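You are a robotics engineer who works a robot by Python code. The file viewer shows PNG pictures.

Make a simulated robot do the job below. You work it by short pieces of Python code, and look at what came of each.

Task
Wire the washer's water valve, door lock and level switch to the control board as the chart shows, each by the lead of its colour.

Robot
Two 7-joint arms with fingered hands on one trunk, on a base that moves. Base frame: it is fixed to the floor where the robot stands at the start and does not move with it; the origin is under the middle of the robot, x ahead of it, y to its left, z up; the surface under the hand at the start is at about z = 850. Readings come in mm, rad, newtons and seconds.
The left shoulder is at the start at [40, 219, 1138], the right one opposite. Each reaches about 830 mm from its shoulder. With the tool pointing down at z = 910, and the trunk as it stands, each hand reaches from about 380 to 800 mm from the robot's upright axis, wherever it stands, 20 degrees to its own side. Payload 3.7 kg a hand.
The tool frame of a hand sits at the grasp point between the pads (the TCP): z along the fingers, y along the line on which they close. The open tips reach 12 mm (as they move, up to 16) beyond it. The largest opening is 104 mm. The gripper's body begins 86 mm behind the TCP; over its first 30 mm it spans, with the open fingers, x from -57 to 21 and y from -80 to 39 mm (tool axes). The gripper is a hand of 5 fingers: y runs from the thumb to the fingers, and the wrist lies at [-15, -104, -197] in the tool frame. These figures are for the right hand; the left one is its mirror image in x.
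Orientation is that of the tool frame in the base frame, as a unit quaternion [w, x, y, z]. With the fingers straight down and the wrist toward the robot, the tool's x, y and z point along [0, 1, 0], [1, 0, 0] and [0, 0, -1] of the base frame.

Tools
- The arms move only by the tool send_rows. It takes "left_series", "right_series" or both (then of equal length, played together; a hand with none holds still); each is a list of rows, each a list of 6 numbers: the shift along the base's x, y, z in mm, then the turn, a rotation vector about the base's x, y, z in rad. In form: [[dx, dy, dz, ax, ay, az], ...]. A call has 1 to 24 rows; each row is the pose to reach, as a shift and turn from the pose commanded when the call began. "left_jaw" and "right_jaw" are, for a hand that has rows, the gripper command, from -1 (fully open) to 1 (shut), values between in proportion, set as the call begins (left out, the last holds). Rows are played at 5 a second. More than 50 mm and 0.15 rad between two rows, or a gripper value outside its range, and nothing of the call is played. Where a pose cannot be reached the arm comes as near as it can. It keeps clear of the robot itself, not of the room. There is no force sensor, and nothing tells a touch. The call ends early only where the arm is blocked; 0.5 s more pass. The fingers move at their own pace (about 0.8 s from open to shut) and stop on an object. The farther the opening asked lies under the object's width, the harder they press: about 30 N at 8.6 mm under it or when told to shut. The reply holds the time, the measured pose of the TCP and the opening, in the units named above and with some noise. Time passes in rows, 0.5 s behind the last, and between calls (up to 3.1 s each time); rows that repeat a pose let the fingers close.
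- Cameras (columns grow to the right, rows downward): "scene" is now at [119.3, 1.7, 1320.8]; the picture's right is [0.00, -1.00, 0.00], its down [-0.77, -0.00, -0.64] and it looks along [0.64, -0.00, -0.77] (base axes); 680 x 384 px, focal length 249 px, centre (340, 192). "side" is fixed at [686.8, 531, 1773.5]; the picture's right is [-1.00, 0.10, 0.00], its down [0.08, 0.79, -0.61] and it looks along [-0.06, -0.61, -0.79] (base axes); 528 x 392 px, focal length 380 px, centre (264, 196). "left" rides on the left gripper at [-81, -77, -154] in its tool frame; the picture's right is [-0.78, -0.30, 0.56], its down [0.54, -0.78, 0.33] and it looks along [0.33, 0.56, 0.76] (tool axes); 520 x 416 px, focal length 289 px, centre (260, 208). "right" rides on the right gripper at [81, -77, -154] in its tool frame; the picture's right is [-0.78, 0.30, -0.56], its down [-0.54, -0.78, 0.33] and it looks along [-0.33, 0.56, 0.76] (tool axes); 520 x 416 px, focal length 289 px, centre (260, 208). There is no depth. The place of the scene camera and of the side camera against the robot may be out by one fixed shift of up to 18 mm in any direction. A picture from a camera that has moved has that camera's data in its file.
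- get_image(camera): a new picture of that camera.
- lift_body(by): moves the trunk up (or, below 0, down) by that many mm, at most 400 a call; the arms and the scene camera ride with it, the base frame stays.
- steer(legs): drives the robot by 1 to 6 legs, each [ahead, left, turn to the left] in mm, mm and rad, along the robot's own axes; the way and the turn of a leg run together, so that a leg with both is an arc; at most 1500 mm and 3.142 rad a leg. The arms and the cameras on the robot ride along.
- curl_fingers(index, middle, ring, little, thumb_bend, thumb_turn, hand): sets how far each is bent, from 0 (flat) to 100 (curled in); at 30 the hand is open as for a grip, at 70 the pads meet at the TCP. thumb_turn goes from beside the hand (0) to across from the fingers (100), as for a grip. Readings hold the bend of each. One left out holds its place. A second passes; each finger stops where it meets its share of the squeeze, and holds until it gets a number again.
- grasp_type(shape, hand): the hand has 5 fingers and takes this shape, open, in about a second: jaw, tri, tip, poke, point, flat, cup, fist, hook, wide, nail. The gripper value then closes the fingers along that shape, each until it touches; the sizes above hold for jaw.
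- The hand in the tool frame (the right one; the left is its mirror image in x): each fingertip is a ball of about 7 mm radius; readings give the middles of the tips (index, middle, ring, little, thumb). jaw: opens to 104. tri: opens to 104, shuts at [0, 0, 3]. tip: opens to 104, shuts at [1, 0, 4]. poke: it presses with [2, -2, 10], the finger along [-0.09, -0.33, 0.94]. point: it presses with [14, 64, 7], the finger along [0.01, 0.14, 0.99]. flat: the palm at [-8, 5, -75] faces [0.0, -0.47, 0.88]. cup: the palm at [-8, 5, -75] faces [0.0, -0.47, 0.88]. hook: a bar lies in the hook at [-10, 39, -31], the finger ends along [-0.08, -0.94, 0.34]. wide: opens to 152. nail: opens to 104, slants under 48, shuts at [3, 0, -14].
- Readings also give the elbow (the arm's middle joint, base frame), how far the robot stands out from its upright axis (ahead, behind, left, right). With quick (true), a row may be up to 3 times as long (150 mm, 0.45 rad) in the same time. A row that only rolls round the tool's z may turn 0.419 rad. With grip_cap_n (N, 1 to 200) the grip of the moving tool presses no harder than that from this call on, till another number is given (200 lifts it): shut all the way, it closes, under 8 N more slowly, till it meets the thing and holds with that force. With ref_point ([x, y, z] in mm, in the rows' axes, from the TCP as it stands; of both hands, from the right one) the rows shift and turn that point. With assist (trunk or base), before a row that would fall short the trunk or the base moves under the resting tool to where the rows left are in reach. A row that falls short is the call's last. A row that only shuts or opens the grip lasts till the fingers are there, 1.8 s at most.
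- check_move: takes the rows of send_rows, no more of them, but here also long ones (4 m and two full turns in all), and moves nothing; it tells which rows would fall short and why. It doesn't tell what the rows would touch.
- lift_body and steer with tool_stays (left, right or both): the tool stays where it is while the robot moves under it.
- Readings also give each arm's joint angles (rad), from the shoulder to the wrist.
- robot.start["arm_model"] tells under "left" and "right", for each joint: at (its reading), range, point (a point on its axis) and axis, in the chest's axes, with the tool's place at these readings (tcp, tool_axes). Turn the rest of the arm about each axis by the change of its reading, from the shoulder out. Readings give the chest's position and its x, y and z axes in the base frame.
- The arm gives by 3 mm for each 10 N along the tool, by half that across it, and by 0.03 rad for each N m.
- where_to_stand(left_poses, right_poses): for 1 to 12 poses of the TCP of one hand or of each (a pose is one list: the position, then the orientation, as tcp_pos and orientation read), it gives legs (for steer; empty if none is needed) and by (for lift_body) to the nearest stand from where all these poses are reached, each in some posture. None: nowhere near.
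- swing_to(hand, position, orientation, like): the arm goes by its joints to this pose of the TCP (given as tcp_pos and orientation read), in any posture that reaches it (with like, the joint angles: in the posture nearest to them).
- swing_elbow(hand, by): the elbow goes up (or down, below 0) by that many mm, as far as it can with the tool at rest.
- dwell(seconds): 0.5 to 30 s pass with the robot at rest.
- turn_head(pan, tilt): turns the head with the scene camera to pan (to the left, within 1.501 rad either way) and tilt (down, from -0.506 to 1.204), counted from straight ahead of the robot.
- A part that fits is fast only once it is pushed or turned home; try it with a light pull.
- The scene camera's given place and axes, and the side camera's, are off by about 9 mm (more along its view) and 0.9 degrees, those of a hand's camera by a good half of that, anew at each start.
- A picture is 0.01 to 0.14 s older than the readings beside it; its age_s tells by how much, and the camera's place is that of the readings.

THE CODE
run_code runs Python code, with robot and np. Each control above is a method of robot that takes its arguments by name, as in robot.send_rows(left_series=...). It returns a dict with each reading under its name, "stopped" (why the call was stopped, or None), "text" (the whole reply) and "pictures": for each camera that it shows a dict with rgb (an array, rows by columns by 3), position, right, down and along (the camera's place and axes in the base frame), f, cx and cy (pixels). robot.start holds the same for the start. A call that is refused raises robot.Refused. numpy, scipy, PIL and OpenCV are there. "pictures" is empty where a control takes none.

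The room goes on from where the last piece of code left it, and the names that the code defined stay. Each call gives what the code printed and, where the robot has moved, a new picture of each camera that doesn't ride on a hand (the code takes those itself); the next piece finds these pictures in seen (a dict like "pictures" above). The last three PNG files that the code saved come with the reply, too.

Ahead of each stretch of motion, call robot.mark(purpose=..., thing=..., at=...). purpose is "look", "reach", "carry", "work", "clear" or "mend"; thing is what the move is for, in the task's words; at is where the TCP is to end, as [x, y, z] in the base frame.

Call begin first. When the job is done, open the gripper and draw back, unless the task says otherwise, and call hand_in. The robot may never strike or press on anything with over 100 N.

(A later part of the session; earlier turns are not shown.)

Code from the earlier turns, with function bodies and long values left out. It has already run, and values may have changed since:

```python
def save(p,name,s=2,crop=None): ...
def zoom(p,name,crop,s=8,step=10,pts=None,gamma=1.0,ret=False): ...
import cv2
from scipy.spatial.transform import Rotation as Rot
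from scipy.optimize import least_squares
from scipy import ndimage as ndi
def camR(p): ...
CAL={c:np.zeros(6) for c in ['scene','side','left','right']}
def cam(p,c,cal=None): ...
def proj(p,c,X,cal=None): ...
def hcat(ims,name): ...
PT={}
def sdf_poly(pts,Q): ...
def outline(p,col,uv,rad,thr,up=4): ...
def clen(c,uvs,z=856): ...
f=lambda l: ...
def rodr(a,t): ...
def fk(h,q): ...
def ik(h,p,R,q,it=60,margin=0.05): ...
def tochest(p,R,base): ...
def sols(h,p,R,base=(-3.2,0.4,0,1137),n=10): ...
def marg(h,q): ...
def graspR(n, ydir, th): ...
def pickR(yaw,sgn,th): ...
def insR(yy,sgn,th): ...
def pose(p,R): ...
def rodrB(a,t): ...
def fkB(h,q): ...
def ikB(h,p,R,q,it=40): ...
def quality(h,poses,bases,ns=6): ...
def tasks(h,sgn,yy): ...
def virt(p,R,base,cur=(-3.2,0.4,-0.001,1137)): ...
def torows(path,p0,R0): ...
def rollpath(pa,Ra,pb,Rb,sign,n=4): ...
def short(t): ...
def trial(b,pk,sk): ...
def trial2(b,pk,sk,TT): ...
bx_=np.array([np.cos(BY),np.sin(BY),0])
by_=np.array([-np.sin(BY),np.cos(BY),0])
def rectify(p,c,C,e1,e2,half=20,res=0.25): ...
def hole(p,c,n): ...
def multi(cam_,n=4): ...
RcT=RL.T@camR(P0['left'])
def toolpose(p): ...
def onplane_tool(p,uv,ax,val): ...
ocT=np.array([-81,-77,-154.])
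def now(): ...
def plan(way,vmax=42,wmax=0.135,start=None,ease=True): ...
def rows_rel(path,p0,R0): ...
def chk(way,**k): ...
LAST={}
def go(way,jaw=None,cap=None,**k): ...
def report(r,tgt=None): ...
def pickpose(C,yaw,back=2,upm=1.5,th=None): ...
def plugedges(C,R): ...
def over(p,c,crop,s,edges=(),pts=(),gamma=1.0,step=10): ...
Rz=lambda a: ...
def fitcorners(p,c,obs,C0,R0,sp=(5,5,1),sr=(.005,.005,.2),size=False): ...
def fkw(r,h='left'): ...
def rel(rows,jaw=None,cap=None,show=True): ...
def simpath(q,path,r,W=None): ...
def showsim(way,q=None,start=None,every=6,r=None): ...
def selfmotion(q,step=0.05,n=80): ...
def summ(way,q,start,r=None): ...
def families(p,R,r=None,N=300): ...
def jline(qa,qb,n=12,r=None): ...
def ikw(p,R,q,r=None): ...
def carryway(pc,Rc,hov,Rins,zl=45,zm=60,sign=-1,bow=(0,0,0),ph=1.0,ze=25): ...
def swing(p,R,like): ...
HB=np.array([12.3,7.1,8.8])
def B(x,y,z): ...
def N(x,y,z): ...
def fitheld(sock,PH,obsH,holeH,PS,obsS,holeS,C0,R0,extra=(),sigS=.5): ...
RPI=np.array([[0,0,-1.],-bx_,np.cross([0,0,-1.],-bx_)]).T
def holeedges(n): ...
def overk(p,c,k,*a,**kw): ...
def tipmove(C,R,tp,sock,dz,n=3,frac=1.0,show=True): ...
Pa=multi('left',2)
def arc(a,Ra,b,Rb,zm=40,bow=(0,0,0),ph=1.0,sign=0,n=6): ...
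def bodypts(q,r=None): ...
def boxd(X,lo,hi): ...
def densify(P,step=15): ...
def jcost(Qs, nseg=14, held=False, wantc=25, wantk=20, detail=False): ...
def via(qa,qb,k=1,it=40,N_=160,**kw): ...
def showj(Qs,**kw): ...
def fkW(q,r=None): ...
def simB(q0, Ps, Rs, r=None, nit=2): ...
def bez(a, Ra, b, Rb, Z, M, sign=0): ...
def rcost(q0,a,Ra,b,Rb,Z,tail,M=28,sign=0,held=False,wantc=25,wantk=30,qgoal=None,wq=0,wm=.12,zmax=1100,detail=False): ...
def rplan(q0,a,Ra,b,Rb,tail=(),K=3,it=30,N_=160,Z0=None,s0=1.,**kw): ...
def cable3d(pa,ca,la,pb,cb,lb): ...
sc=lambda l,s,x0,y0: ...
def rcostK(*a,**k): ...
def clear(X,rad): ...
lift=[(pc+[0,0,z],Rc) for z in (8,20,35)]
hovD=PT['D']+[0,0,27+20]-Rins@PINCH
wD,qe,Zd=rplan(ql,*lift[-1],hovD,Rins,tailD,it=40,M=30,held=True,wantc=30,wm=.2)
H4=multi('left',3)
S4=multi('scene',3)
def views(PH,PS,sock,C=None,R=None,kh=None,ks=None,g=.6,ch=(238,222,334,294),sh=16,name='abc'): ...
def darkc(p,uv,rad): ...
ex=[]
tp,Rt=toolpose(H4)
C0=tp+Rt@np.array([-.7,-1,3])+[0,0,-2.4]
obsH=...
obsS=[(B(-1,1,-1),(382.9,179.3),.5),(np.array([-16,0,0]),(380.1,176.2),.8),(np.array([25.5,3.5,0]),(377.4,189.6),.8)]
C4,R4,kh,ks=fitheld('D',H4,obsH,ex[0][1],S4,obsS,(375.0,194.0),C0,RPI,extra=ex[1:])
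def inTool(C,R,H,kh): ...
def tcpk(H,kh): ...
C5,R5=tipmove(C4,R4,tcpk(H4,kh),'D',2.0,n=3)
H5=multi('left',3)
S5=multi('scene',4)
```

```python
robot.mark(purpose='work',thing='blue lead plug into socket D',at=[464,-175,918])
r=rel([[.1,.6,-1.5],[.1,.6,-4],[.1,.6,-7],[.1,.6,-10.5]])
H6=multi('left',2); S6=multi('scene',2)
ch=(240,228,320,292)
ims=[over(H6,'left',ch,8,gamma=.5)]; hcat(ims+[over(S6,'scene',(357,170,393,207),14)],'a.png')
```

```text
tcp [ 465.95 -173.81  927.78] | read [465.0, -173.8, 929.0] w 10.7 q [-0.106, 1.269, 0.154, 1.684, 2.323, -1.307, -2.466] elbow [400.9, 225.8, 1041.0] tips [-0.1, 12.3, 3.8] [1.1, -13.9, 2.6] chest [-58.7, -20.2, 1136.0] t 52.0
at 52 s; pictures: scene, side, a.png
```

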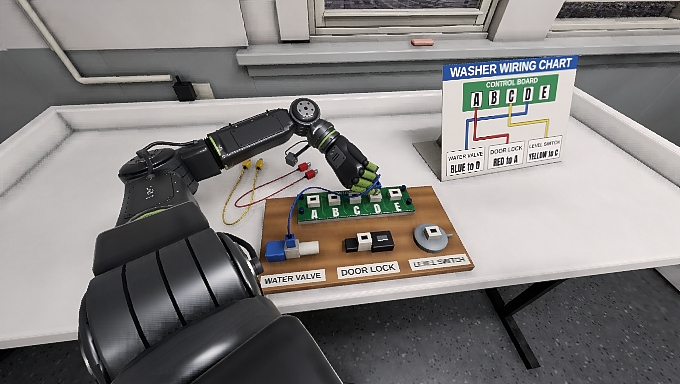

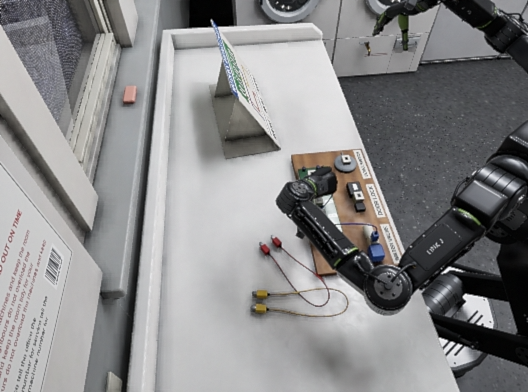

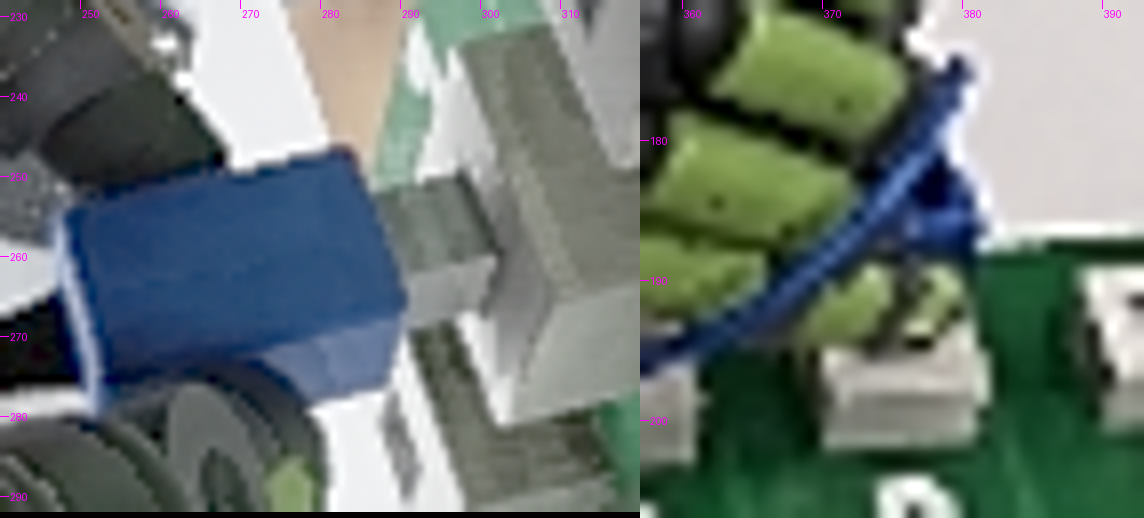

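```python
r=rel([[0,0,-.5],[0,0,-3],[0,0,-6],[0,0,-9],[0,0,-11.5],[0,0,-13],[0,0,-13]],jaw=1,cap=20)
H7=multi('left',2); ims.append(over(H7,'left',ch,8,gamma=.5)); hcat(ims,'a.png')
```

```text
tcp [ 464.89 -173.1   922.41] | read [465.9, -173.8, 924.7] w 9.6 q [-0.11, 1.25, 0.148, 1.674, 2.316, -1.307, -2.485] elbow [400.6, 224.4, 1035.8] tips [-0.1, 12.3, 3.8] [3.1, -11.8, 1.8] chest [-60.5, -19.1, 1136.6] t 53.5
at 54 s; pictures: scene, side, a.png
```

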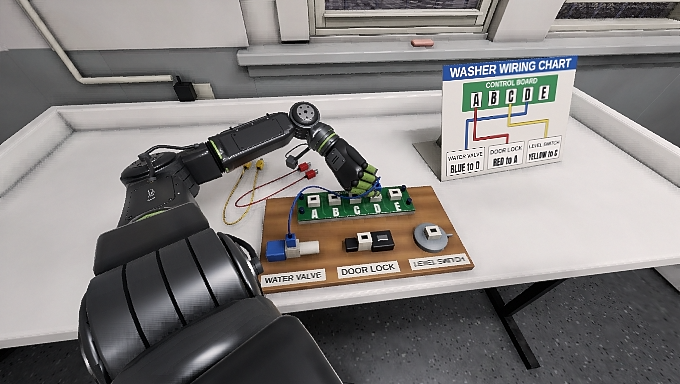

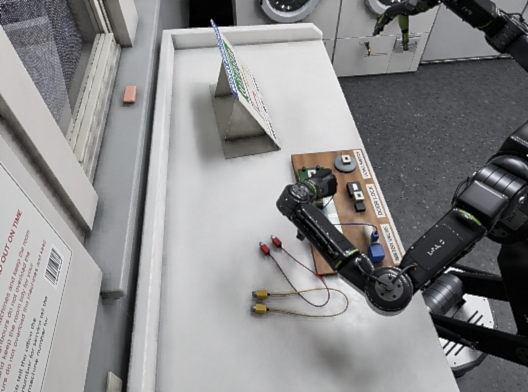

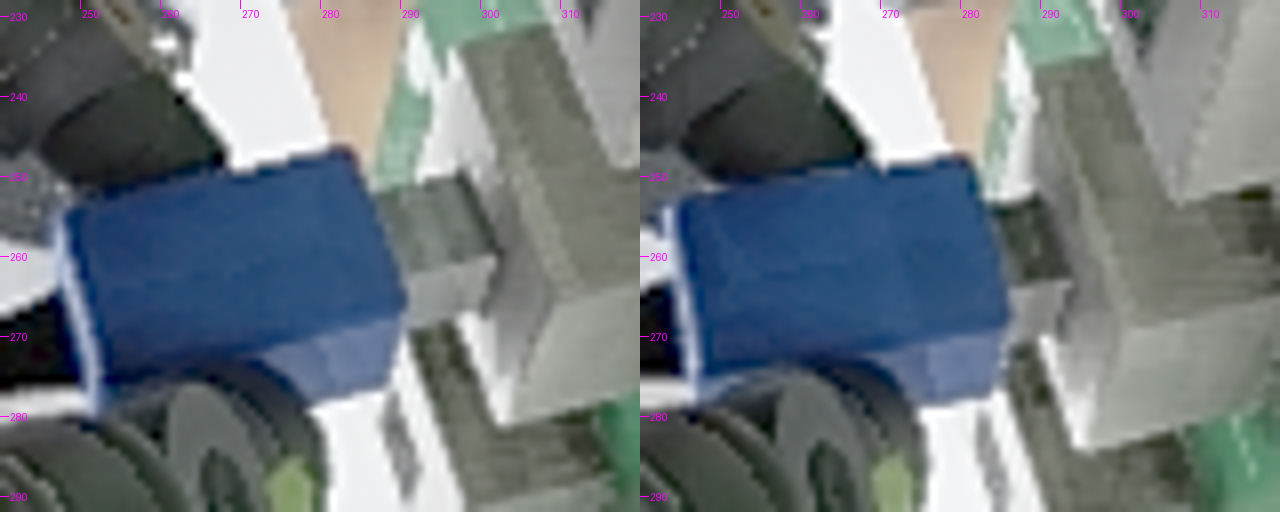

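```python
H7=multi('left',3); S7=multi('scene',4)
views(H7,S7,'D',ch=(236,226,316,292),sh=18)
print(LAST['left_orientation'],np.degrees(Rot.from_matrix(toolpose(H7)[1]@toolpose(H5)[1].T).as_rotvec()))
```

```text
(236, 226, 316, 292) (357, 165, 393, 207)
[0.32, 0.653, -0.609, 0.317] [-0.7   0.11  0.07]
at 54 s; pictures: a.png, b.png
```

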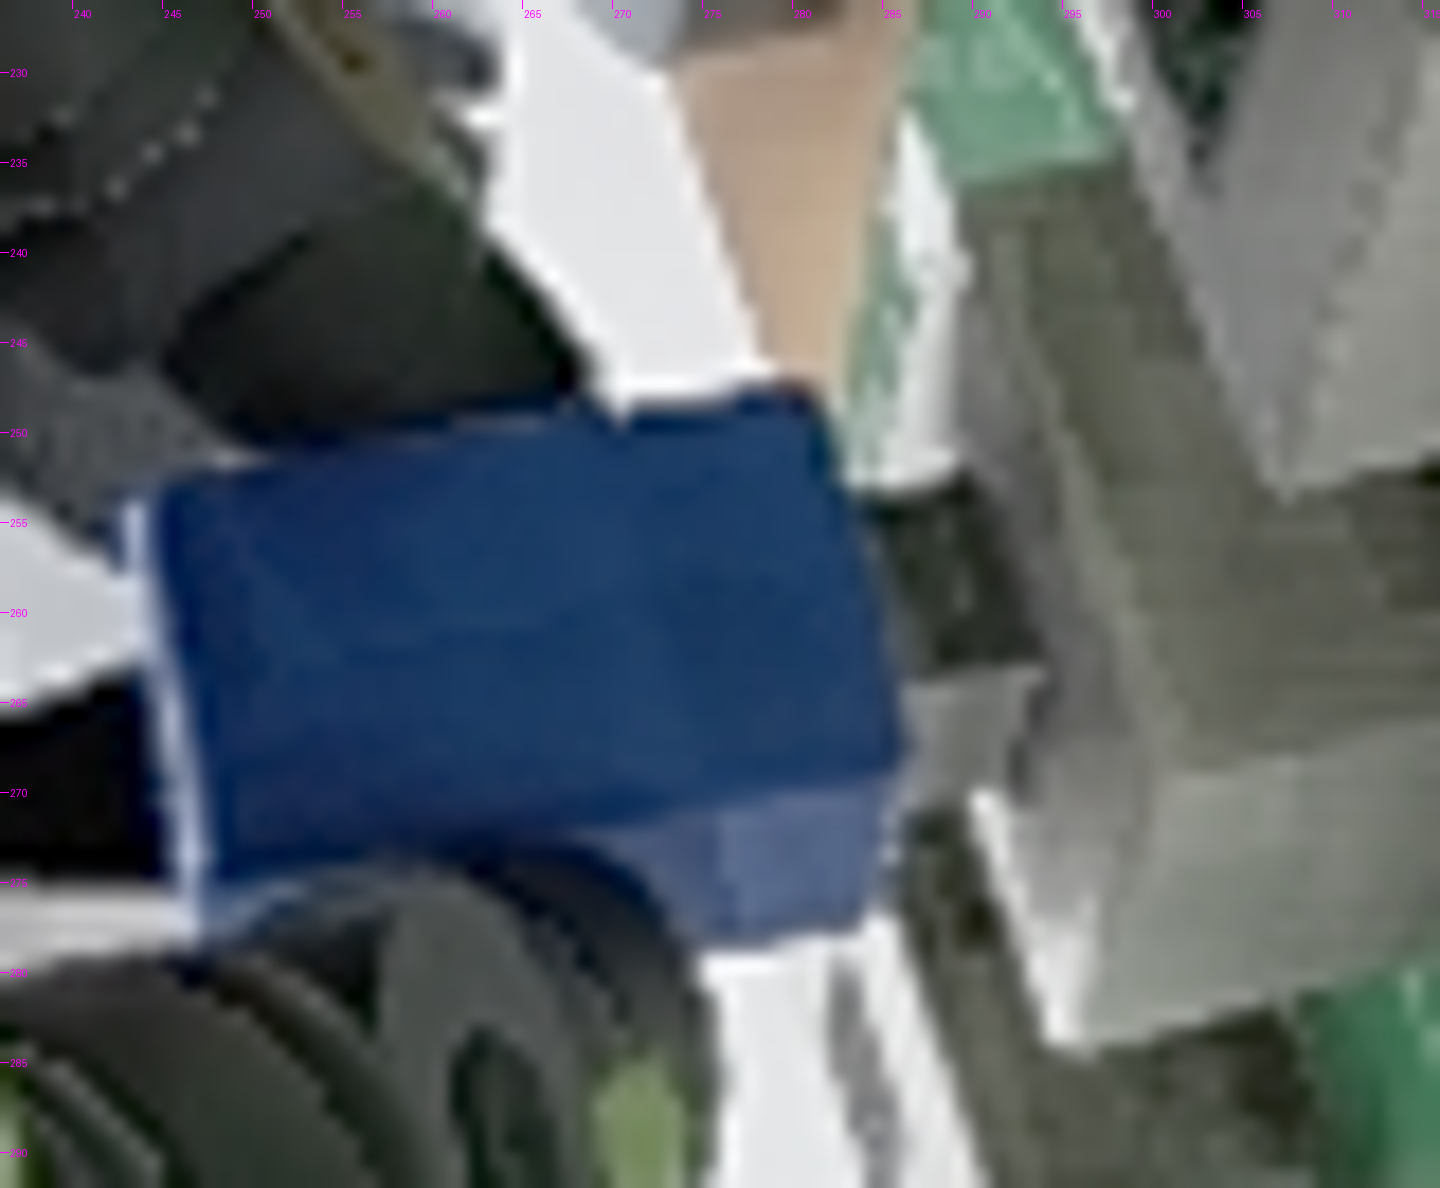

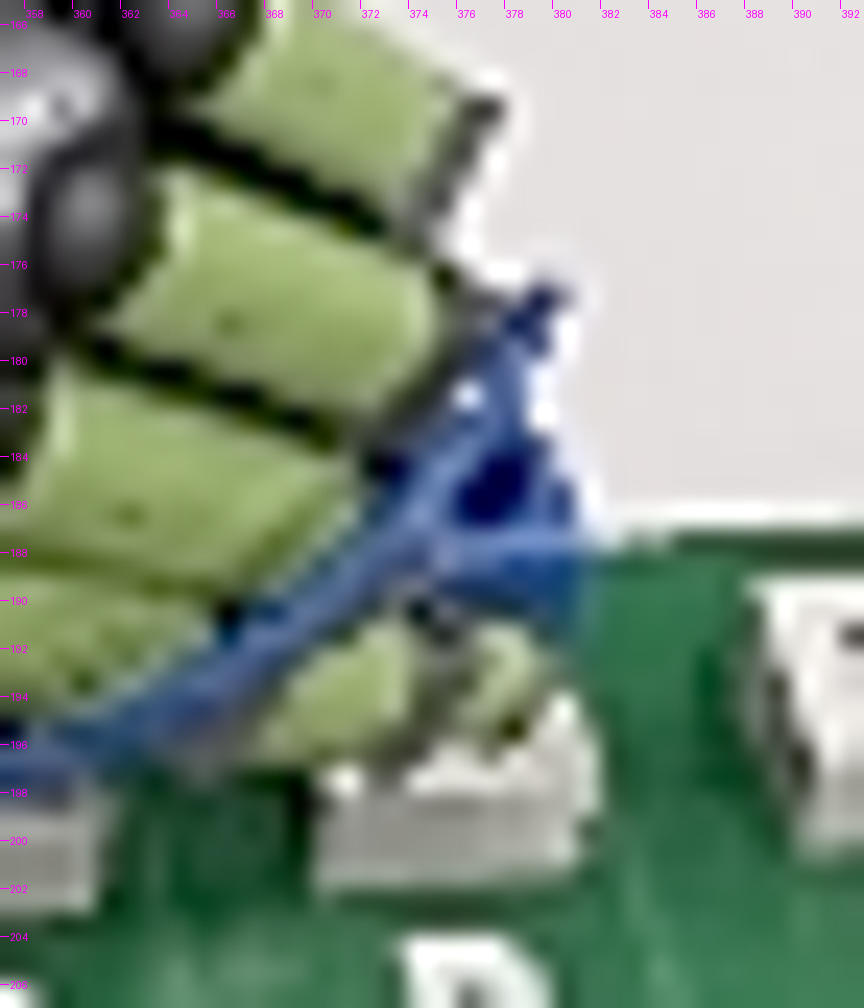

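```python
f=lambda u,v:(u/18+236,v/18+226)
obsH=[(B(-1,1,1),f(135,490),.5),(B(1,1,1),f(818,380),.4),(B(1,-1,1),f(915,770),.5),(B(-1,-1,1),f(205,885),.6),(B(1,-1,-1),f(868,930),.4)]
obsS=[(B(-1,1,-1),(381.3,187.4),.5),(np.array([-16,0,0]),(377.6,184.8),.8)]
PT['Dc1']=PT['D']+12*bx_+14*by_; PT['Dc2']=PT['D']+12*bx_-14*by_; PT['Dc3']=PT['D']-12*bx_+14*by_
ex=[('Dc1',f(1185,775)),('Dc2',f(1065,1050)),('Dc3',f(950,188))]
C7,R7,kh7,ks7=fitheld('D',H7,obsH,None,S7,obsS,(375.0,194.0),PT['D']+[0,0,18],RPI,extra=ex)
print('centre-socket',C7-PT['D'])
views(H7,S7,'D',C7,R7,kh7,ks7,ch=(236,226,316,292),name='c')
```

```text
tip-socket [ 1.59  1.72 -6.77] sd [0.59 1.18 0.38] rot to fix [-2.11  5.43  1.8 ] sd [1.24 0.94 1.38] camoff [-2.63 -1.59  2.36  0.39 -0.61 -0.05]
res [ 1.44  1.   -0.01  1.7  -1.45 -1.02  0.02 -0.79  0.05 -0.56 -1.14 -0.05  0.52  0.65  0.07 -1.31 -0.64  0.21 -0.76 -0.66  0.67 -0.2 ]
centre-socket [-0.88  0.8  19.1 ]
(236, 226, 316, 292) (357, 165, 393, 207)
at 54 s; pictures: c.png
```

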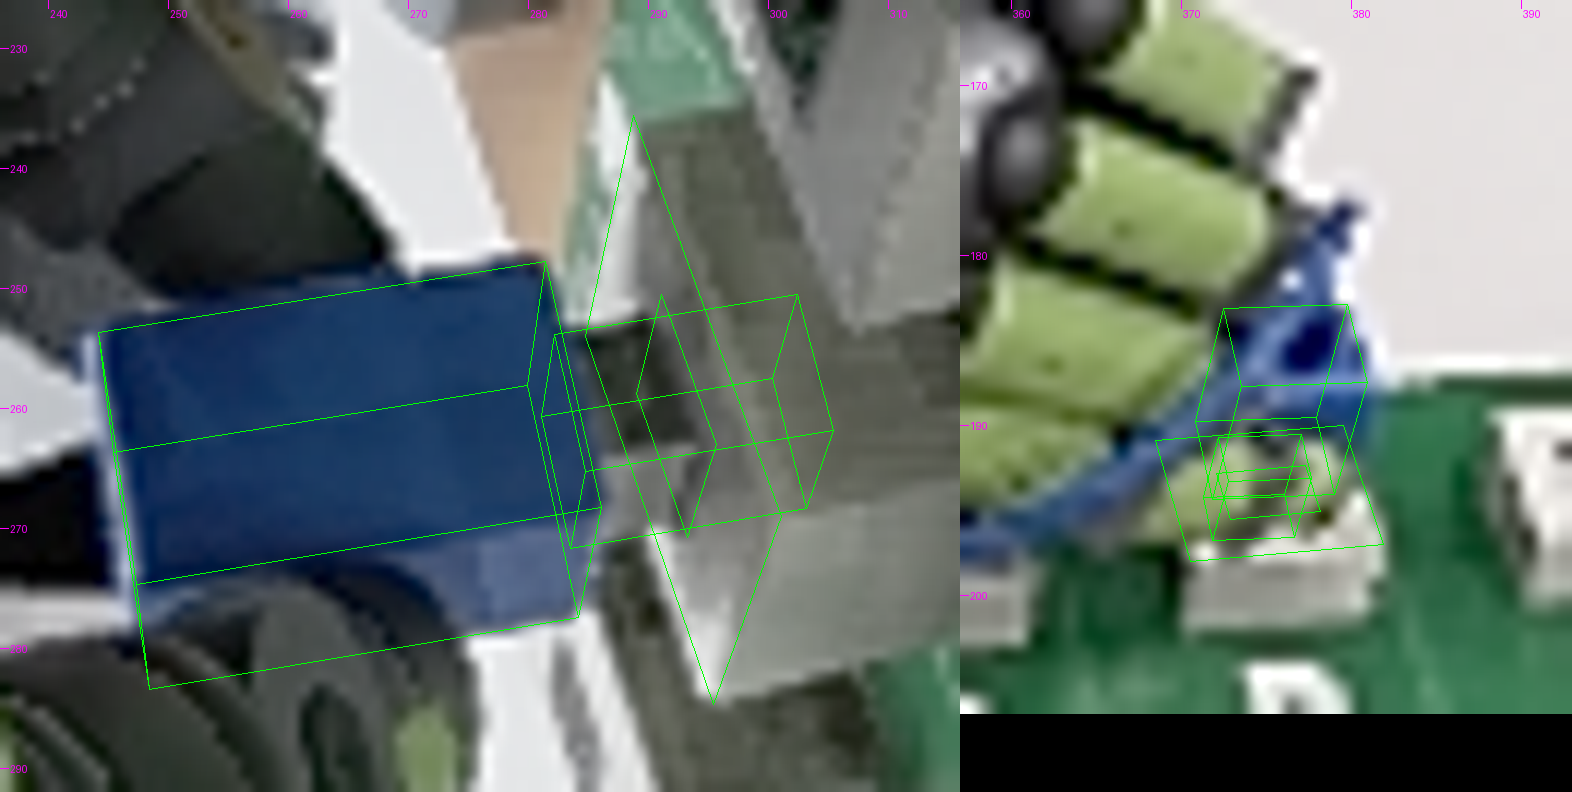

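```python
a=np.radians(4.5)
r=rel([[.9,-.5,.5,0,a/2,0],[1.8,-1,.5,0,a,0],[1.8,-1,.5,0,a,0]])
H8=multi('left',2); ims.append(over(H8,'left',ch,8,gamma=.5)); hcat(ims[-2:],'a.png')
```

```text
tcp [ 466.37 -172.85  917.22] | read [467.0, -173.8, 920.0] w 9.1 q [-0.038, 1.232, 0.07, 1.611, 2.358, -1.349, -2.478] elbow [405.5, 218.7, 1033.2] tips [-0.9, 12.4, 4.5] [3.0, -10.9, 2.0] chest [-60.3, -20.2, 1137.6] t 54.5
at 55 s; pictures: scene, side, a.png
```

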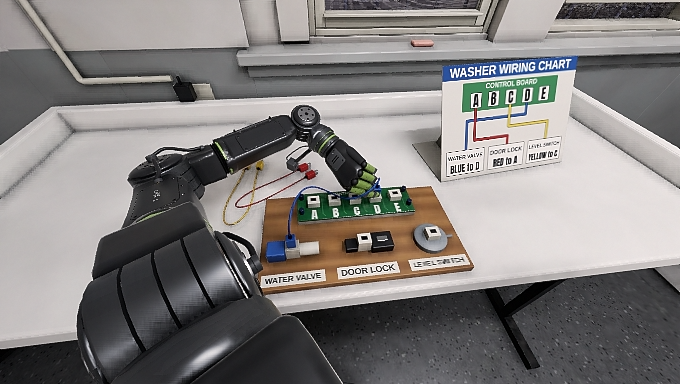

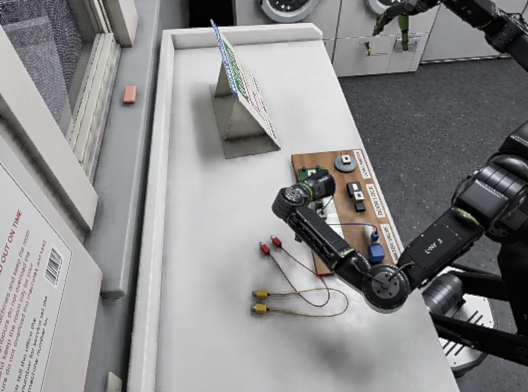

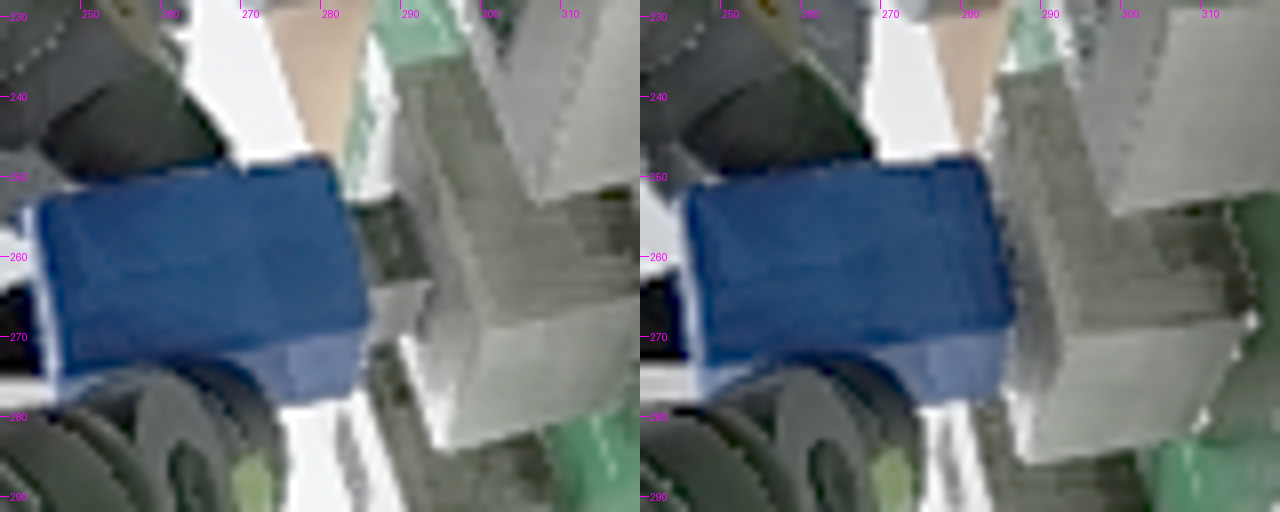

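```python
r=rel([[0,-.4,-2],[0,-.8,-4],[0,-.8,-4]])
H9=multi('left',2); ims.append(over(H9,'left',ch,8,gamma=.5)); hcat(ims[-2:],'a.png')
```

```text
tcp [ 465.39 -172.67  917.48] | read [465.5, -173.5, 919.0] w 9.1 q [-0.035, 1.227, 0.066, 1.606, 2.356, -1.351, -2.485] elbow [404.8, 218.0, 1033.2] tips [-0.9, 12.4, 4.5] [3.0, -10.9, 2.0] chest [-61.1, -19.8, 1137.9] t 55.2
at 55 s; pictures: scene, side, a.png
```

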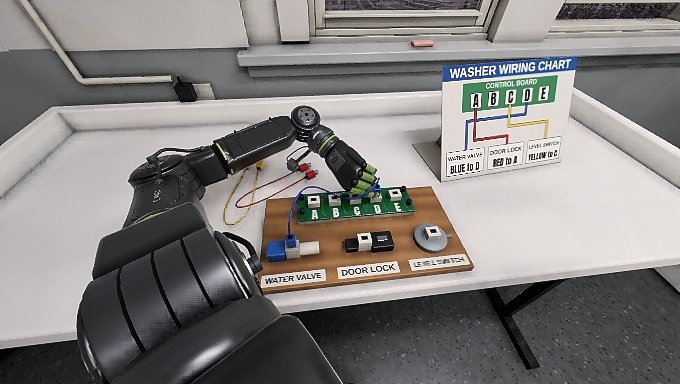

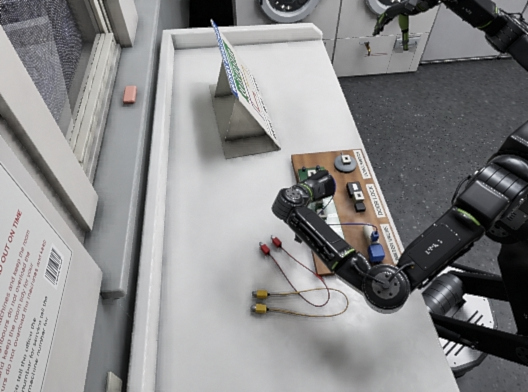

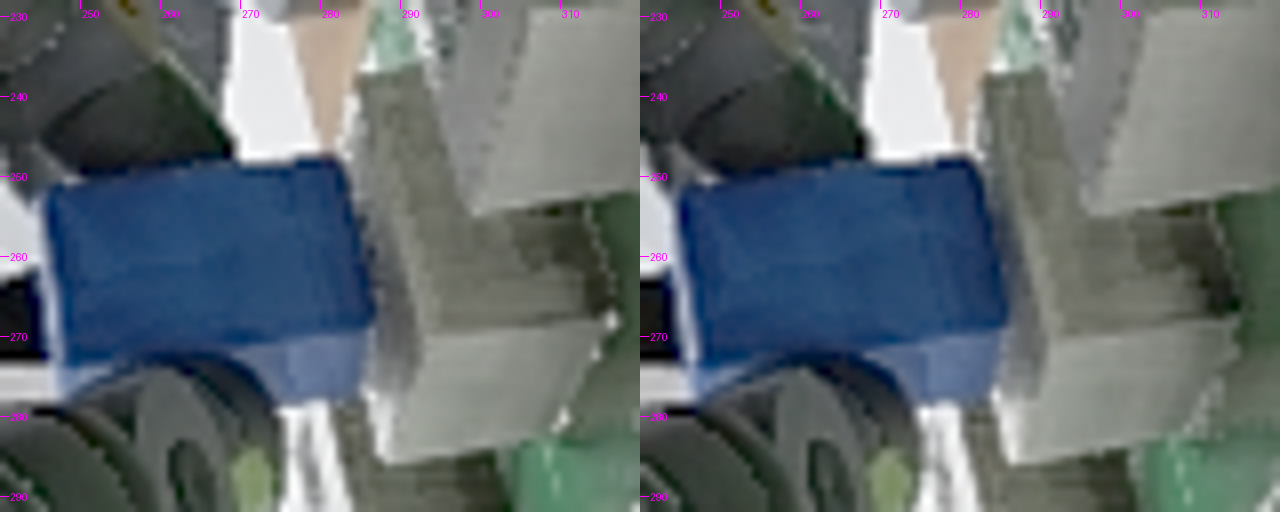

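```python
H9=multi('left',4)
zoom(H9,'a.png',(262,228,312,292),18,2,gamma=.7)
zoom(Pa,'b.png',(262,228,312,292),18,2,gamma=.45)
print(H9['position']-PT['D'],Pa['position']-PT['WV'])
```

```text
[ 71.15 180.58  33.01] [ 66.89 185.25  30.96]
at 55 s; pictures: a.png, b.png
```

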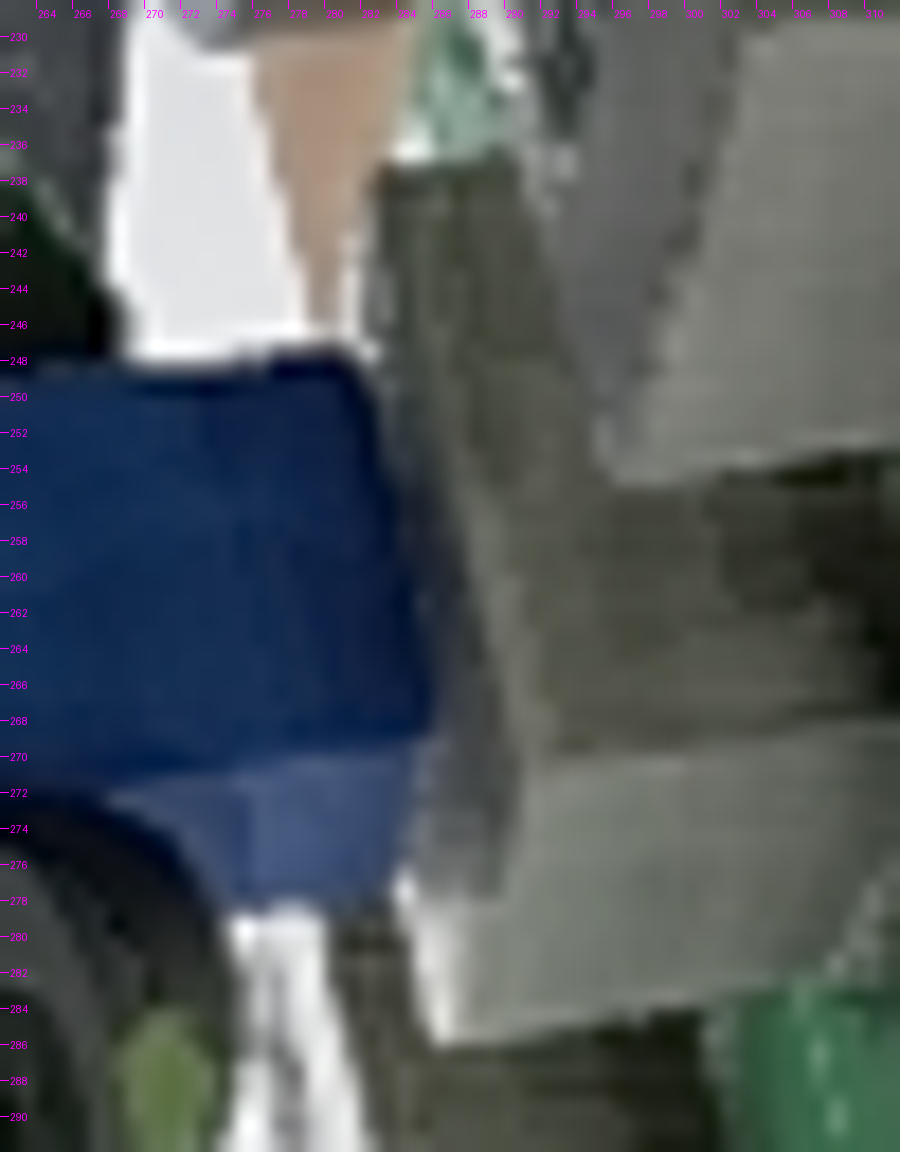

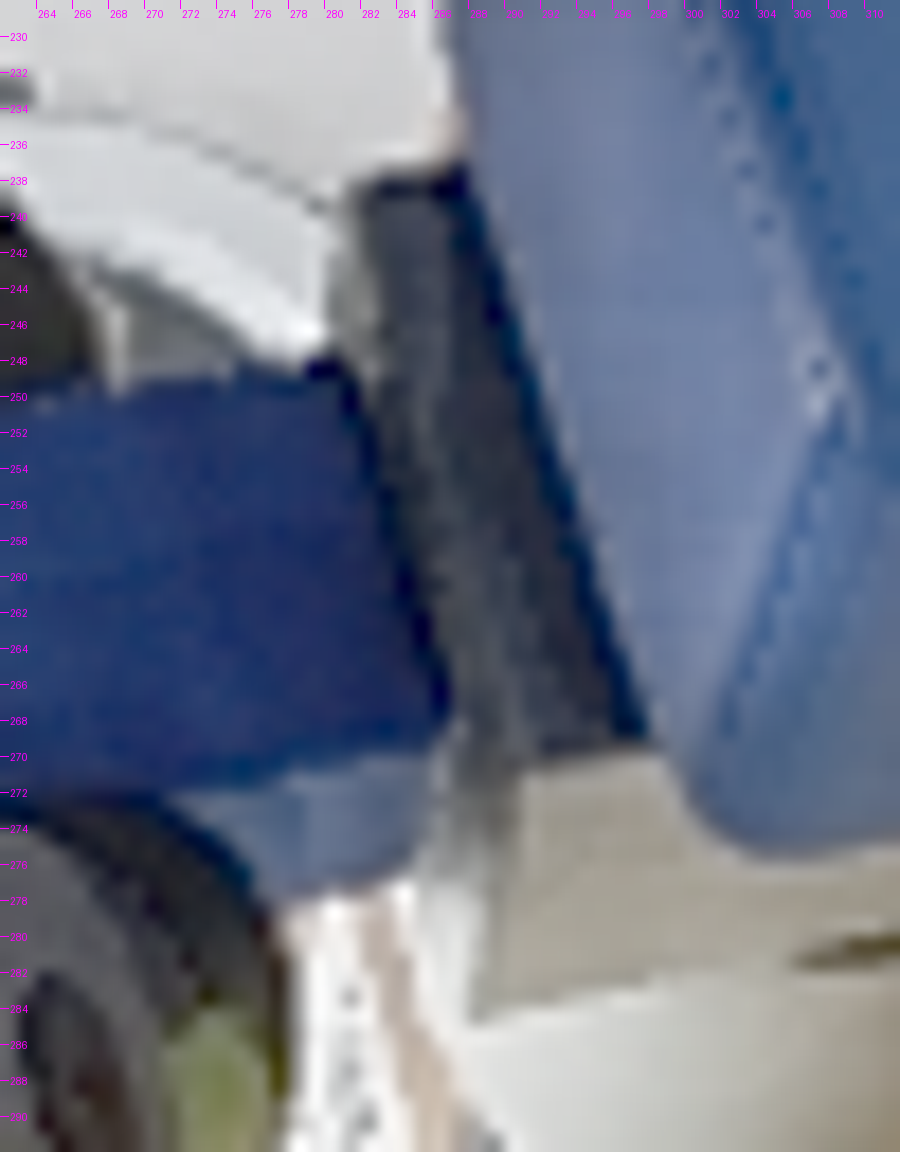

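```python
def gap(H,sock,plugpts,sockpts):
    def res(x):
        k=CAL['left'].copy(); k[:3]+=x[:3]; C=PT[sock]+[x[4],x[5],HB[0]+x[3]]; r=[]
        for m,uv in plugpts: r+=list((proj(H,'left',C+RPI@m,k)-uv)/.4)
        for (i,j),uv in sockpts: r+=list((proj(H,'left',PT[sock]+i*12*bx_+j*14*by_,k)-uv)/.4)
        return np.r_[r,(x[:3]-[-1.5,-1.7,2.5])/2,x[4:]/.4]
    o=least_squares(res,np.zeros(6)); print(sock,'gap %.2f'%o.x[3],o.x,o.fun)
gap(H9,'D',[(B(1,1,1),(281.8,247.2)),(B(1,-1,1),(286.4,269)),(B(1,-1,-1),(284,278.1))],[((1,1),(291.3,270.3)),((1,-1),(287.3,286)),((-1,1),(282.4,237.1))])
gap(Pa,'WV',[(B(1,1,1),(281.2,247.6)),(B(1,-1,1),(287.3,269)),(B(1,-1,-1),(284.7,277))],[((1,1),(291,270.4)),((1,-1),(288,284.9)),((-1,1),(281,237.9))])
```

```text
D gap 1.50 [-2.22 -0.68  1.7   1.5   0.53 -0.11] [-0.62  2.09  0.51 -2.71 -0.07 -0.1   0.64  1.   -1.17  0.89  0.54 -1.02 -0.36  0.51 -0.4   1.34 -0.27]
WV gap 1.09 [-2.21 -1.84  1.3   1.09  0.51 -0.1 ] [-0.    1.71 -0.77 -2.67  0.64  0.29  0.72  1.53 -1.04  0.55  0.35 -1.38 -0.35 -0.07 -0.6   1.27 -0.24]
at 55 s; pictures: none, as the robot has not moved
```

```python
r=rel([[0,-.3,-1.2],[0,-.6,-2.5],[0,-.6,-2.5]],jaw=1,cap=27)
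H10=multi('left',4)
hcat([over(H9,'left',(262,228,312,292),14,gamma=.7,step=2),over(H10,'left',(262,228,312,292),14,gamma=.7,step=2)],'a.png')
```

```text
tcp [ 466.88 -173.97  917.28] | read [467.1, -173.3, 916.6] w 8.3 q [-0.033, 1.223, 0.065, 1.602, 2.354, -1.353, -2.489] elbow [404.0, 216.3, 1031.1] tips [-0.9, 12.4, 4.5] [3.6, -11.3, 2.1] chest [-61.1, -19.4, 1137.9] t 55.9
at 56 s; pictures: scene, side, a.png
```

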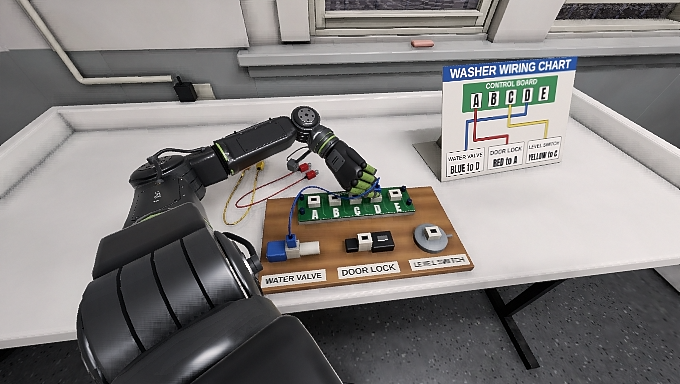

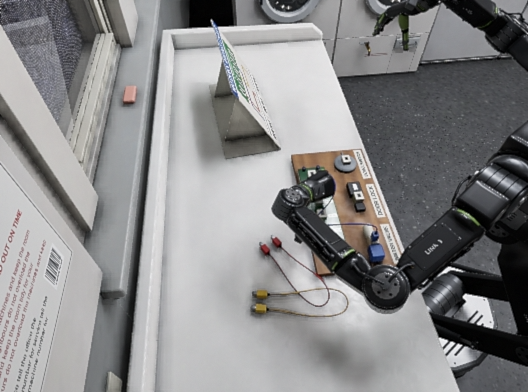

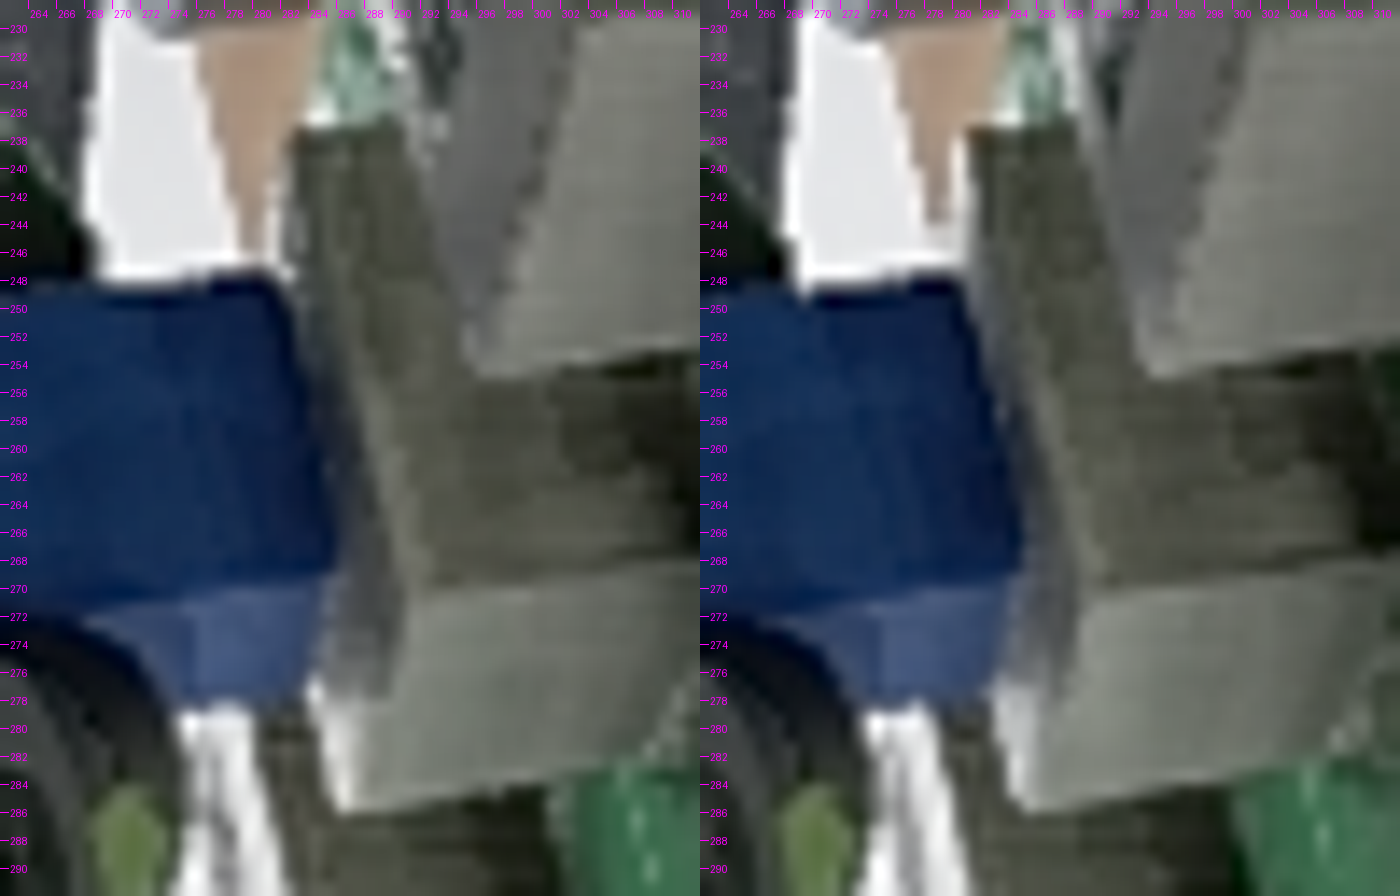

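```python
robot.mark(purpose='work',thing='light pull on the blue plug in D',at=[465,-174,921])
r=rel([[0,.7,4],[0,1.4,8],[0,2,12],[0,2,15]],jaw=1,cap=10)
H11=multi('left',4)
hcat([over(H10,'left',(240,228,312,292),11,gamma=.7,step=5),over(H11,'left',(240,228,312,292),11,gamma=.7,step=5)],'a.png')
SS=multi('scene',3); DD=multi('side',3)
zoom(SS,'b.png',(210,140,420,270),7); save(H11,'c.png',2)
```

```text
tcp [ 467.23 -172.6   920.36] | read [467.8, -173.2, 920.6] w 9.1 q [-0.038, 1.234, 0.079, 1.618, 2.351, -1.353, -2.463] elbow [400.3, 217.6, 1032.2] tips [-1.9, 13.2, 4.5] [0.7, -12.6, 2.9] chest [-58.3, -20.0, 1137.5] t 57.2
at 57 s; pictures: scene, side, a.png, b.png, c.png
```

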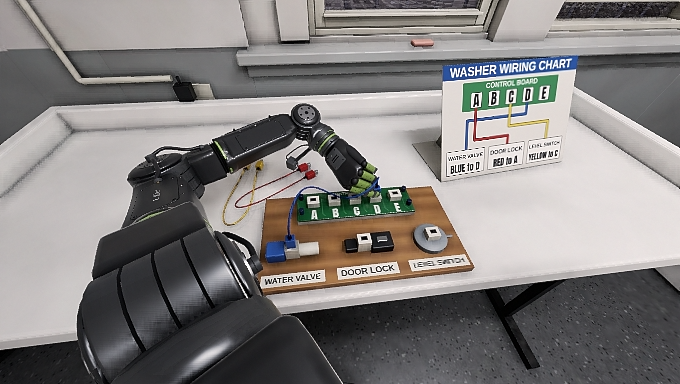

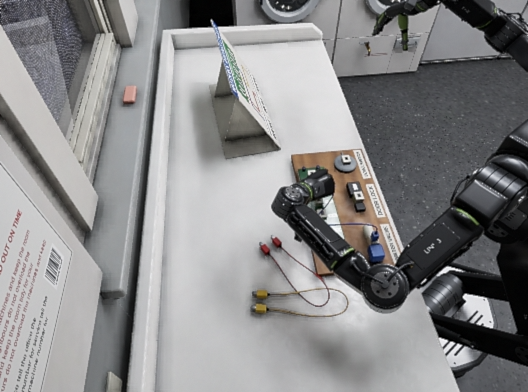

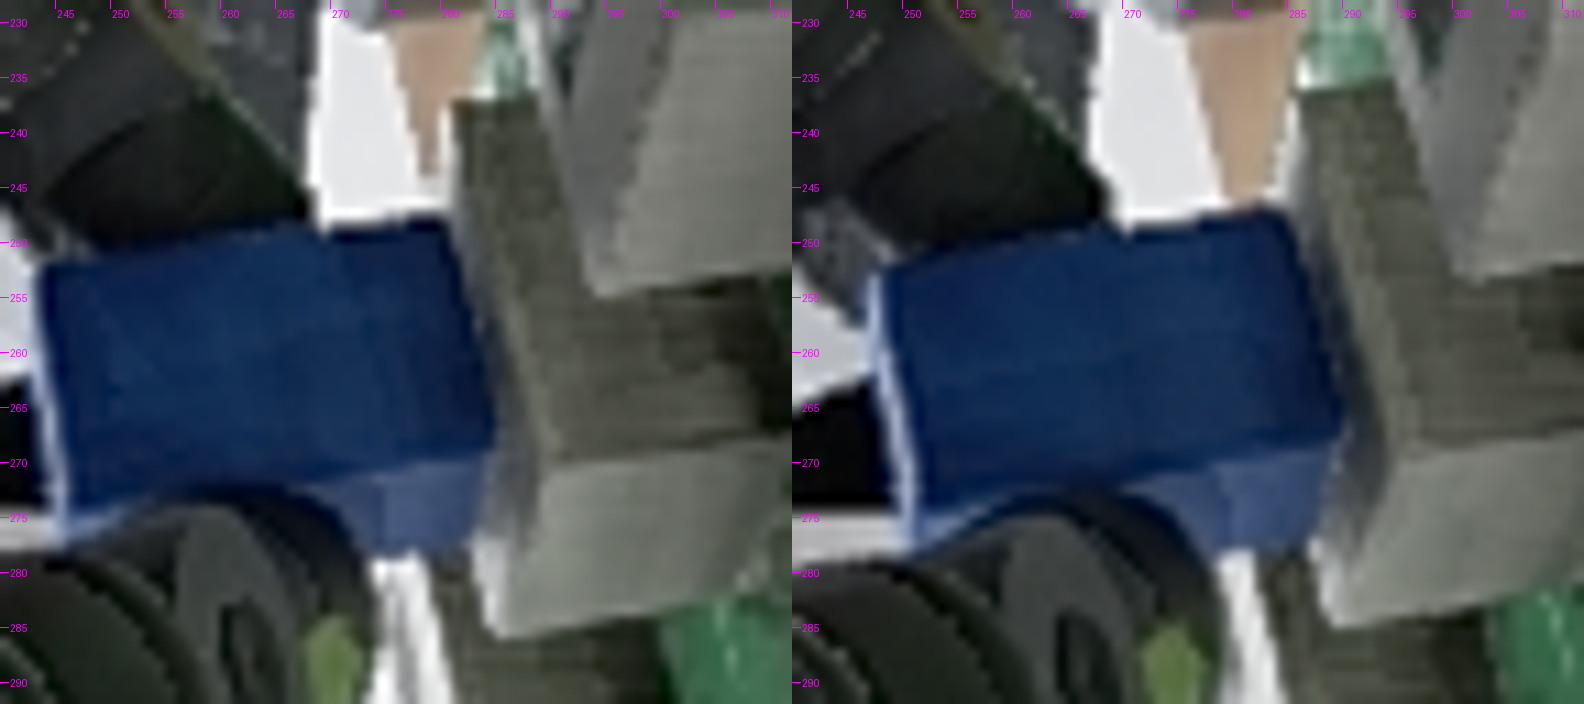

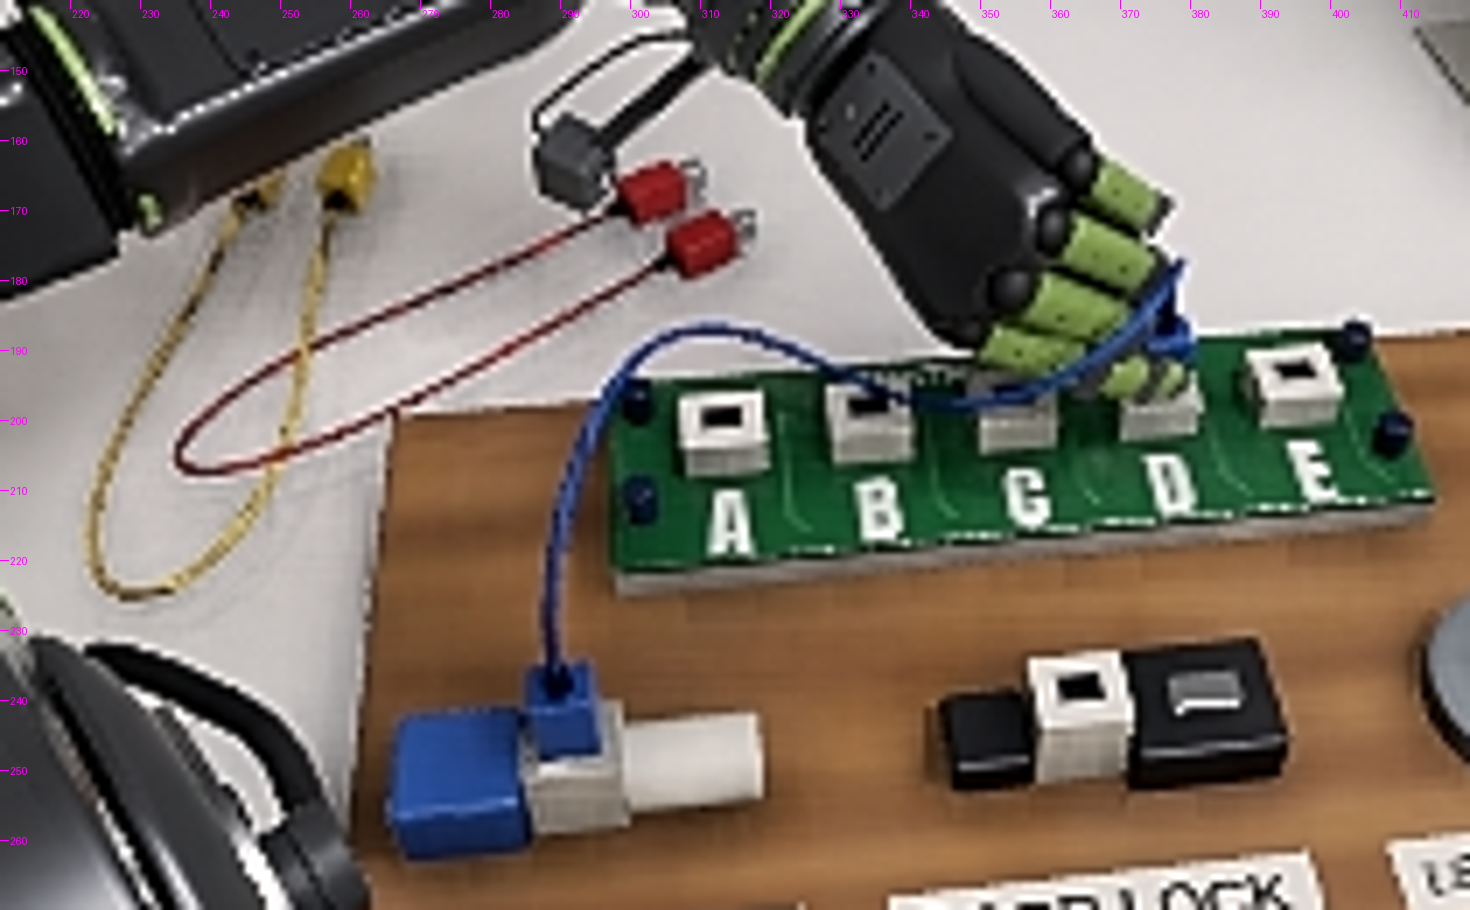

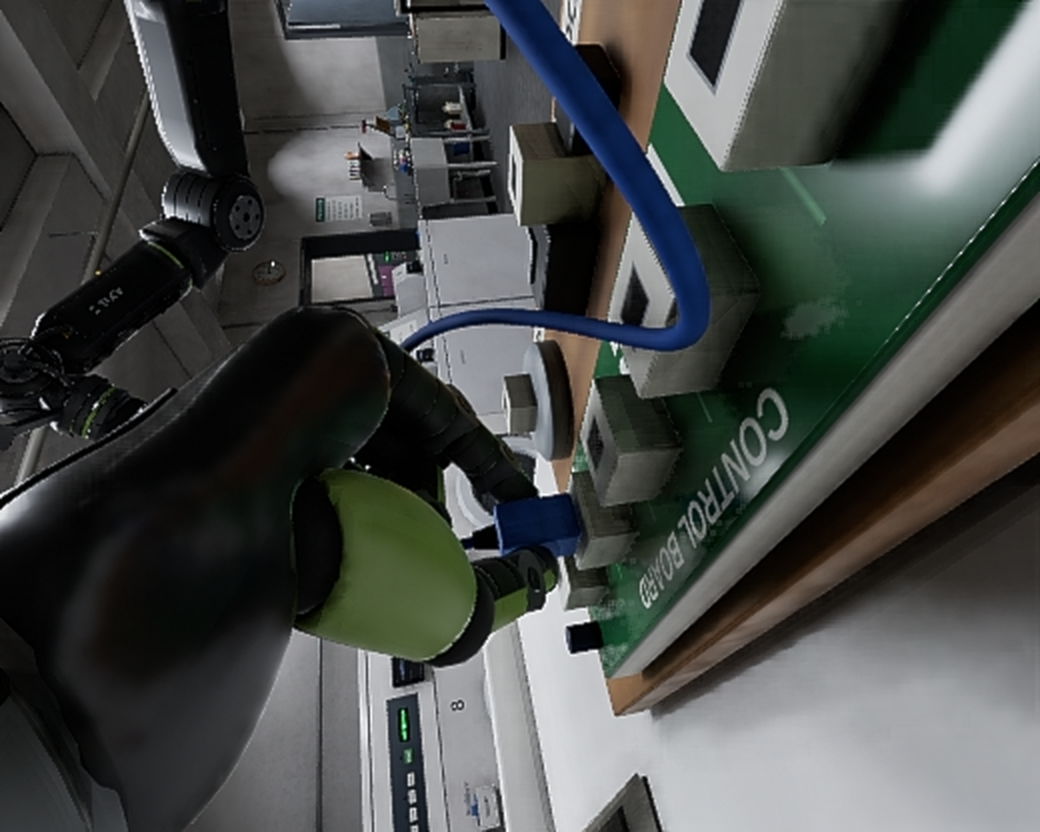

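```python
r=rel([[0,0,1.5],[0,0,2.8]])
H12=multi('left',3)
hcat([over(H11,'left',(240,228,312,292),10,gamma=.7,step=5),over(H12,'left',(240,228,312,292),10,gamma=.7,step=5)],'a.png')
CAL['left'][:3]+=[-1.6,-1.5,2.2]
cb2=cable3d(SS,'scene',sc([(1160,290),(1120,335),(1070,378),(1010,398),(950,405),(890,395),(830,370),(770,342),(710,328),(660,345),(620,385),(585,450)],7,210,140),
  H11,'left',sc([(405,348),(440,325),(490,315),(550,320),(610,333),(670,342),(695,325),(690,280),(660,215),(610,130),(550,55),(510,0)],2,0,0))
print(cb2[::25].round(0))
zoom(DD,'b.png',(280,150,400,270),8)
```

```text
tcp [ 467.53 -173.42  921.27] | read [467.9, -174.8, 922.3] w 9.6 q [-0.035, 1.237, 0.08, 1.621, 2.351, -1.353, -2.457] elbow [403.6, 218.6, 1036.2] tips [-1.9, 11.5, 5.6] [0.4, -13.4, 2.5] chest [-57.8, -20.4, 1137.5] t 57.9
[[ 419. -153.  965.]
 [ 423. -127.  949.]
 [ 431. -111.  936.]
 [ 441.  -99.  925.]
 [ 453.  -90.  916.]
 [ 463.  -84.  909.]
 [ 474.  -74.  904.]
 [ 484.  -59.  905.]
 [ 489.  -45.  911.]
 [ 488.  -38.  915.]
 [ 486.  -33.  919.]
 [ 485.  -29.  922.]
 [ 483.  -26.  925.]
 [ 480.  -23.  928.]
 [ 476.  -21.  930.]
 [ 460.   -8.  927.]]
at 58 s; pictures: scene, side, a.png, b.png
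```

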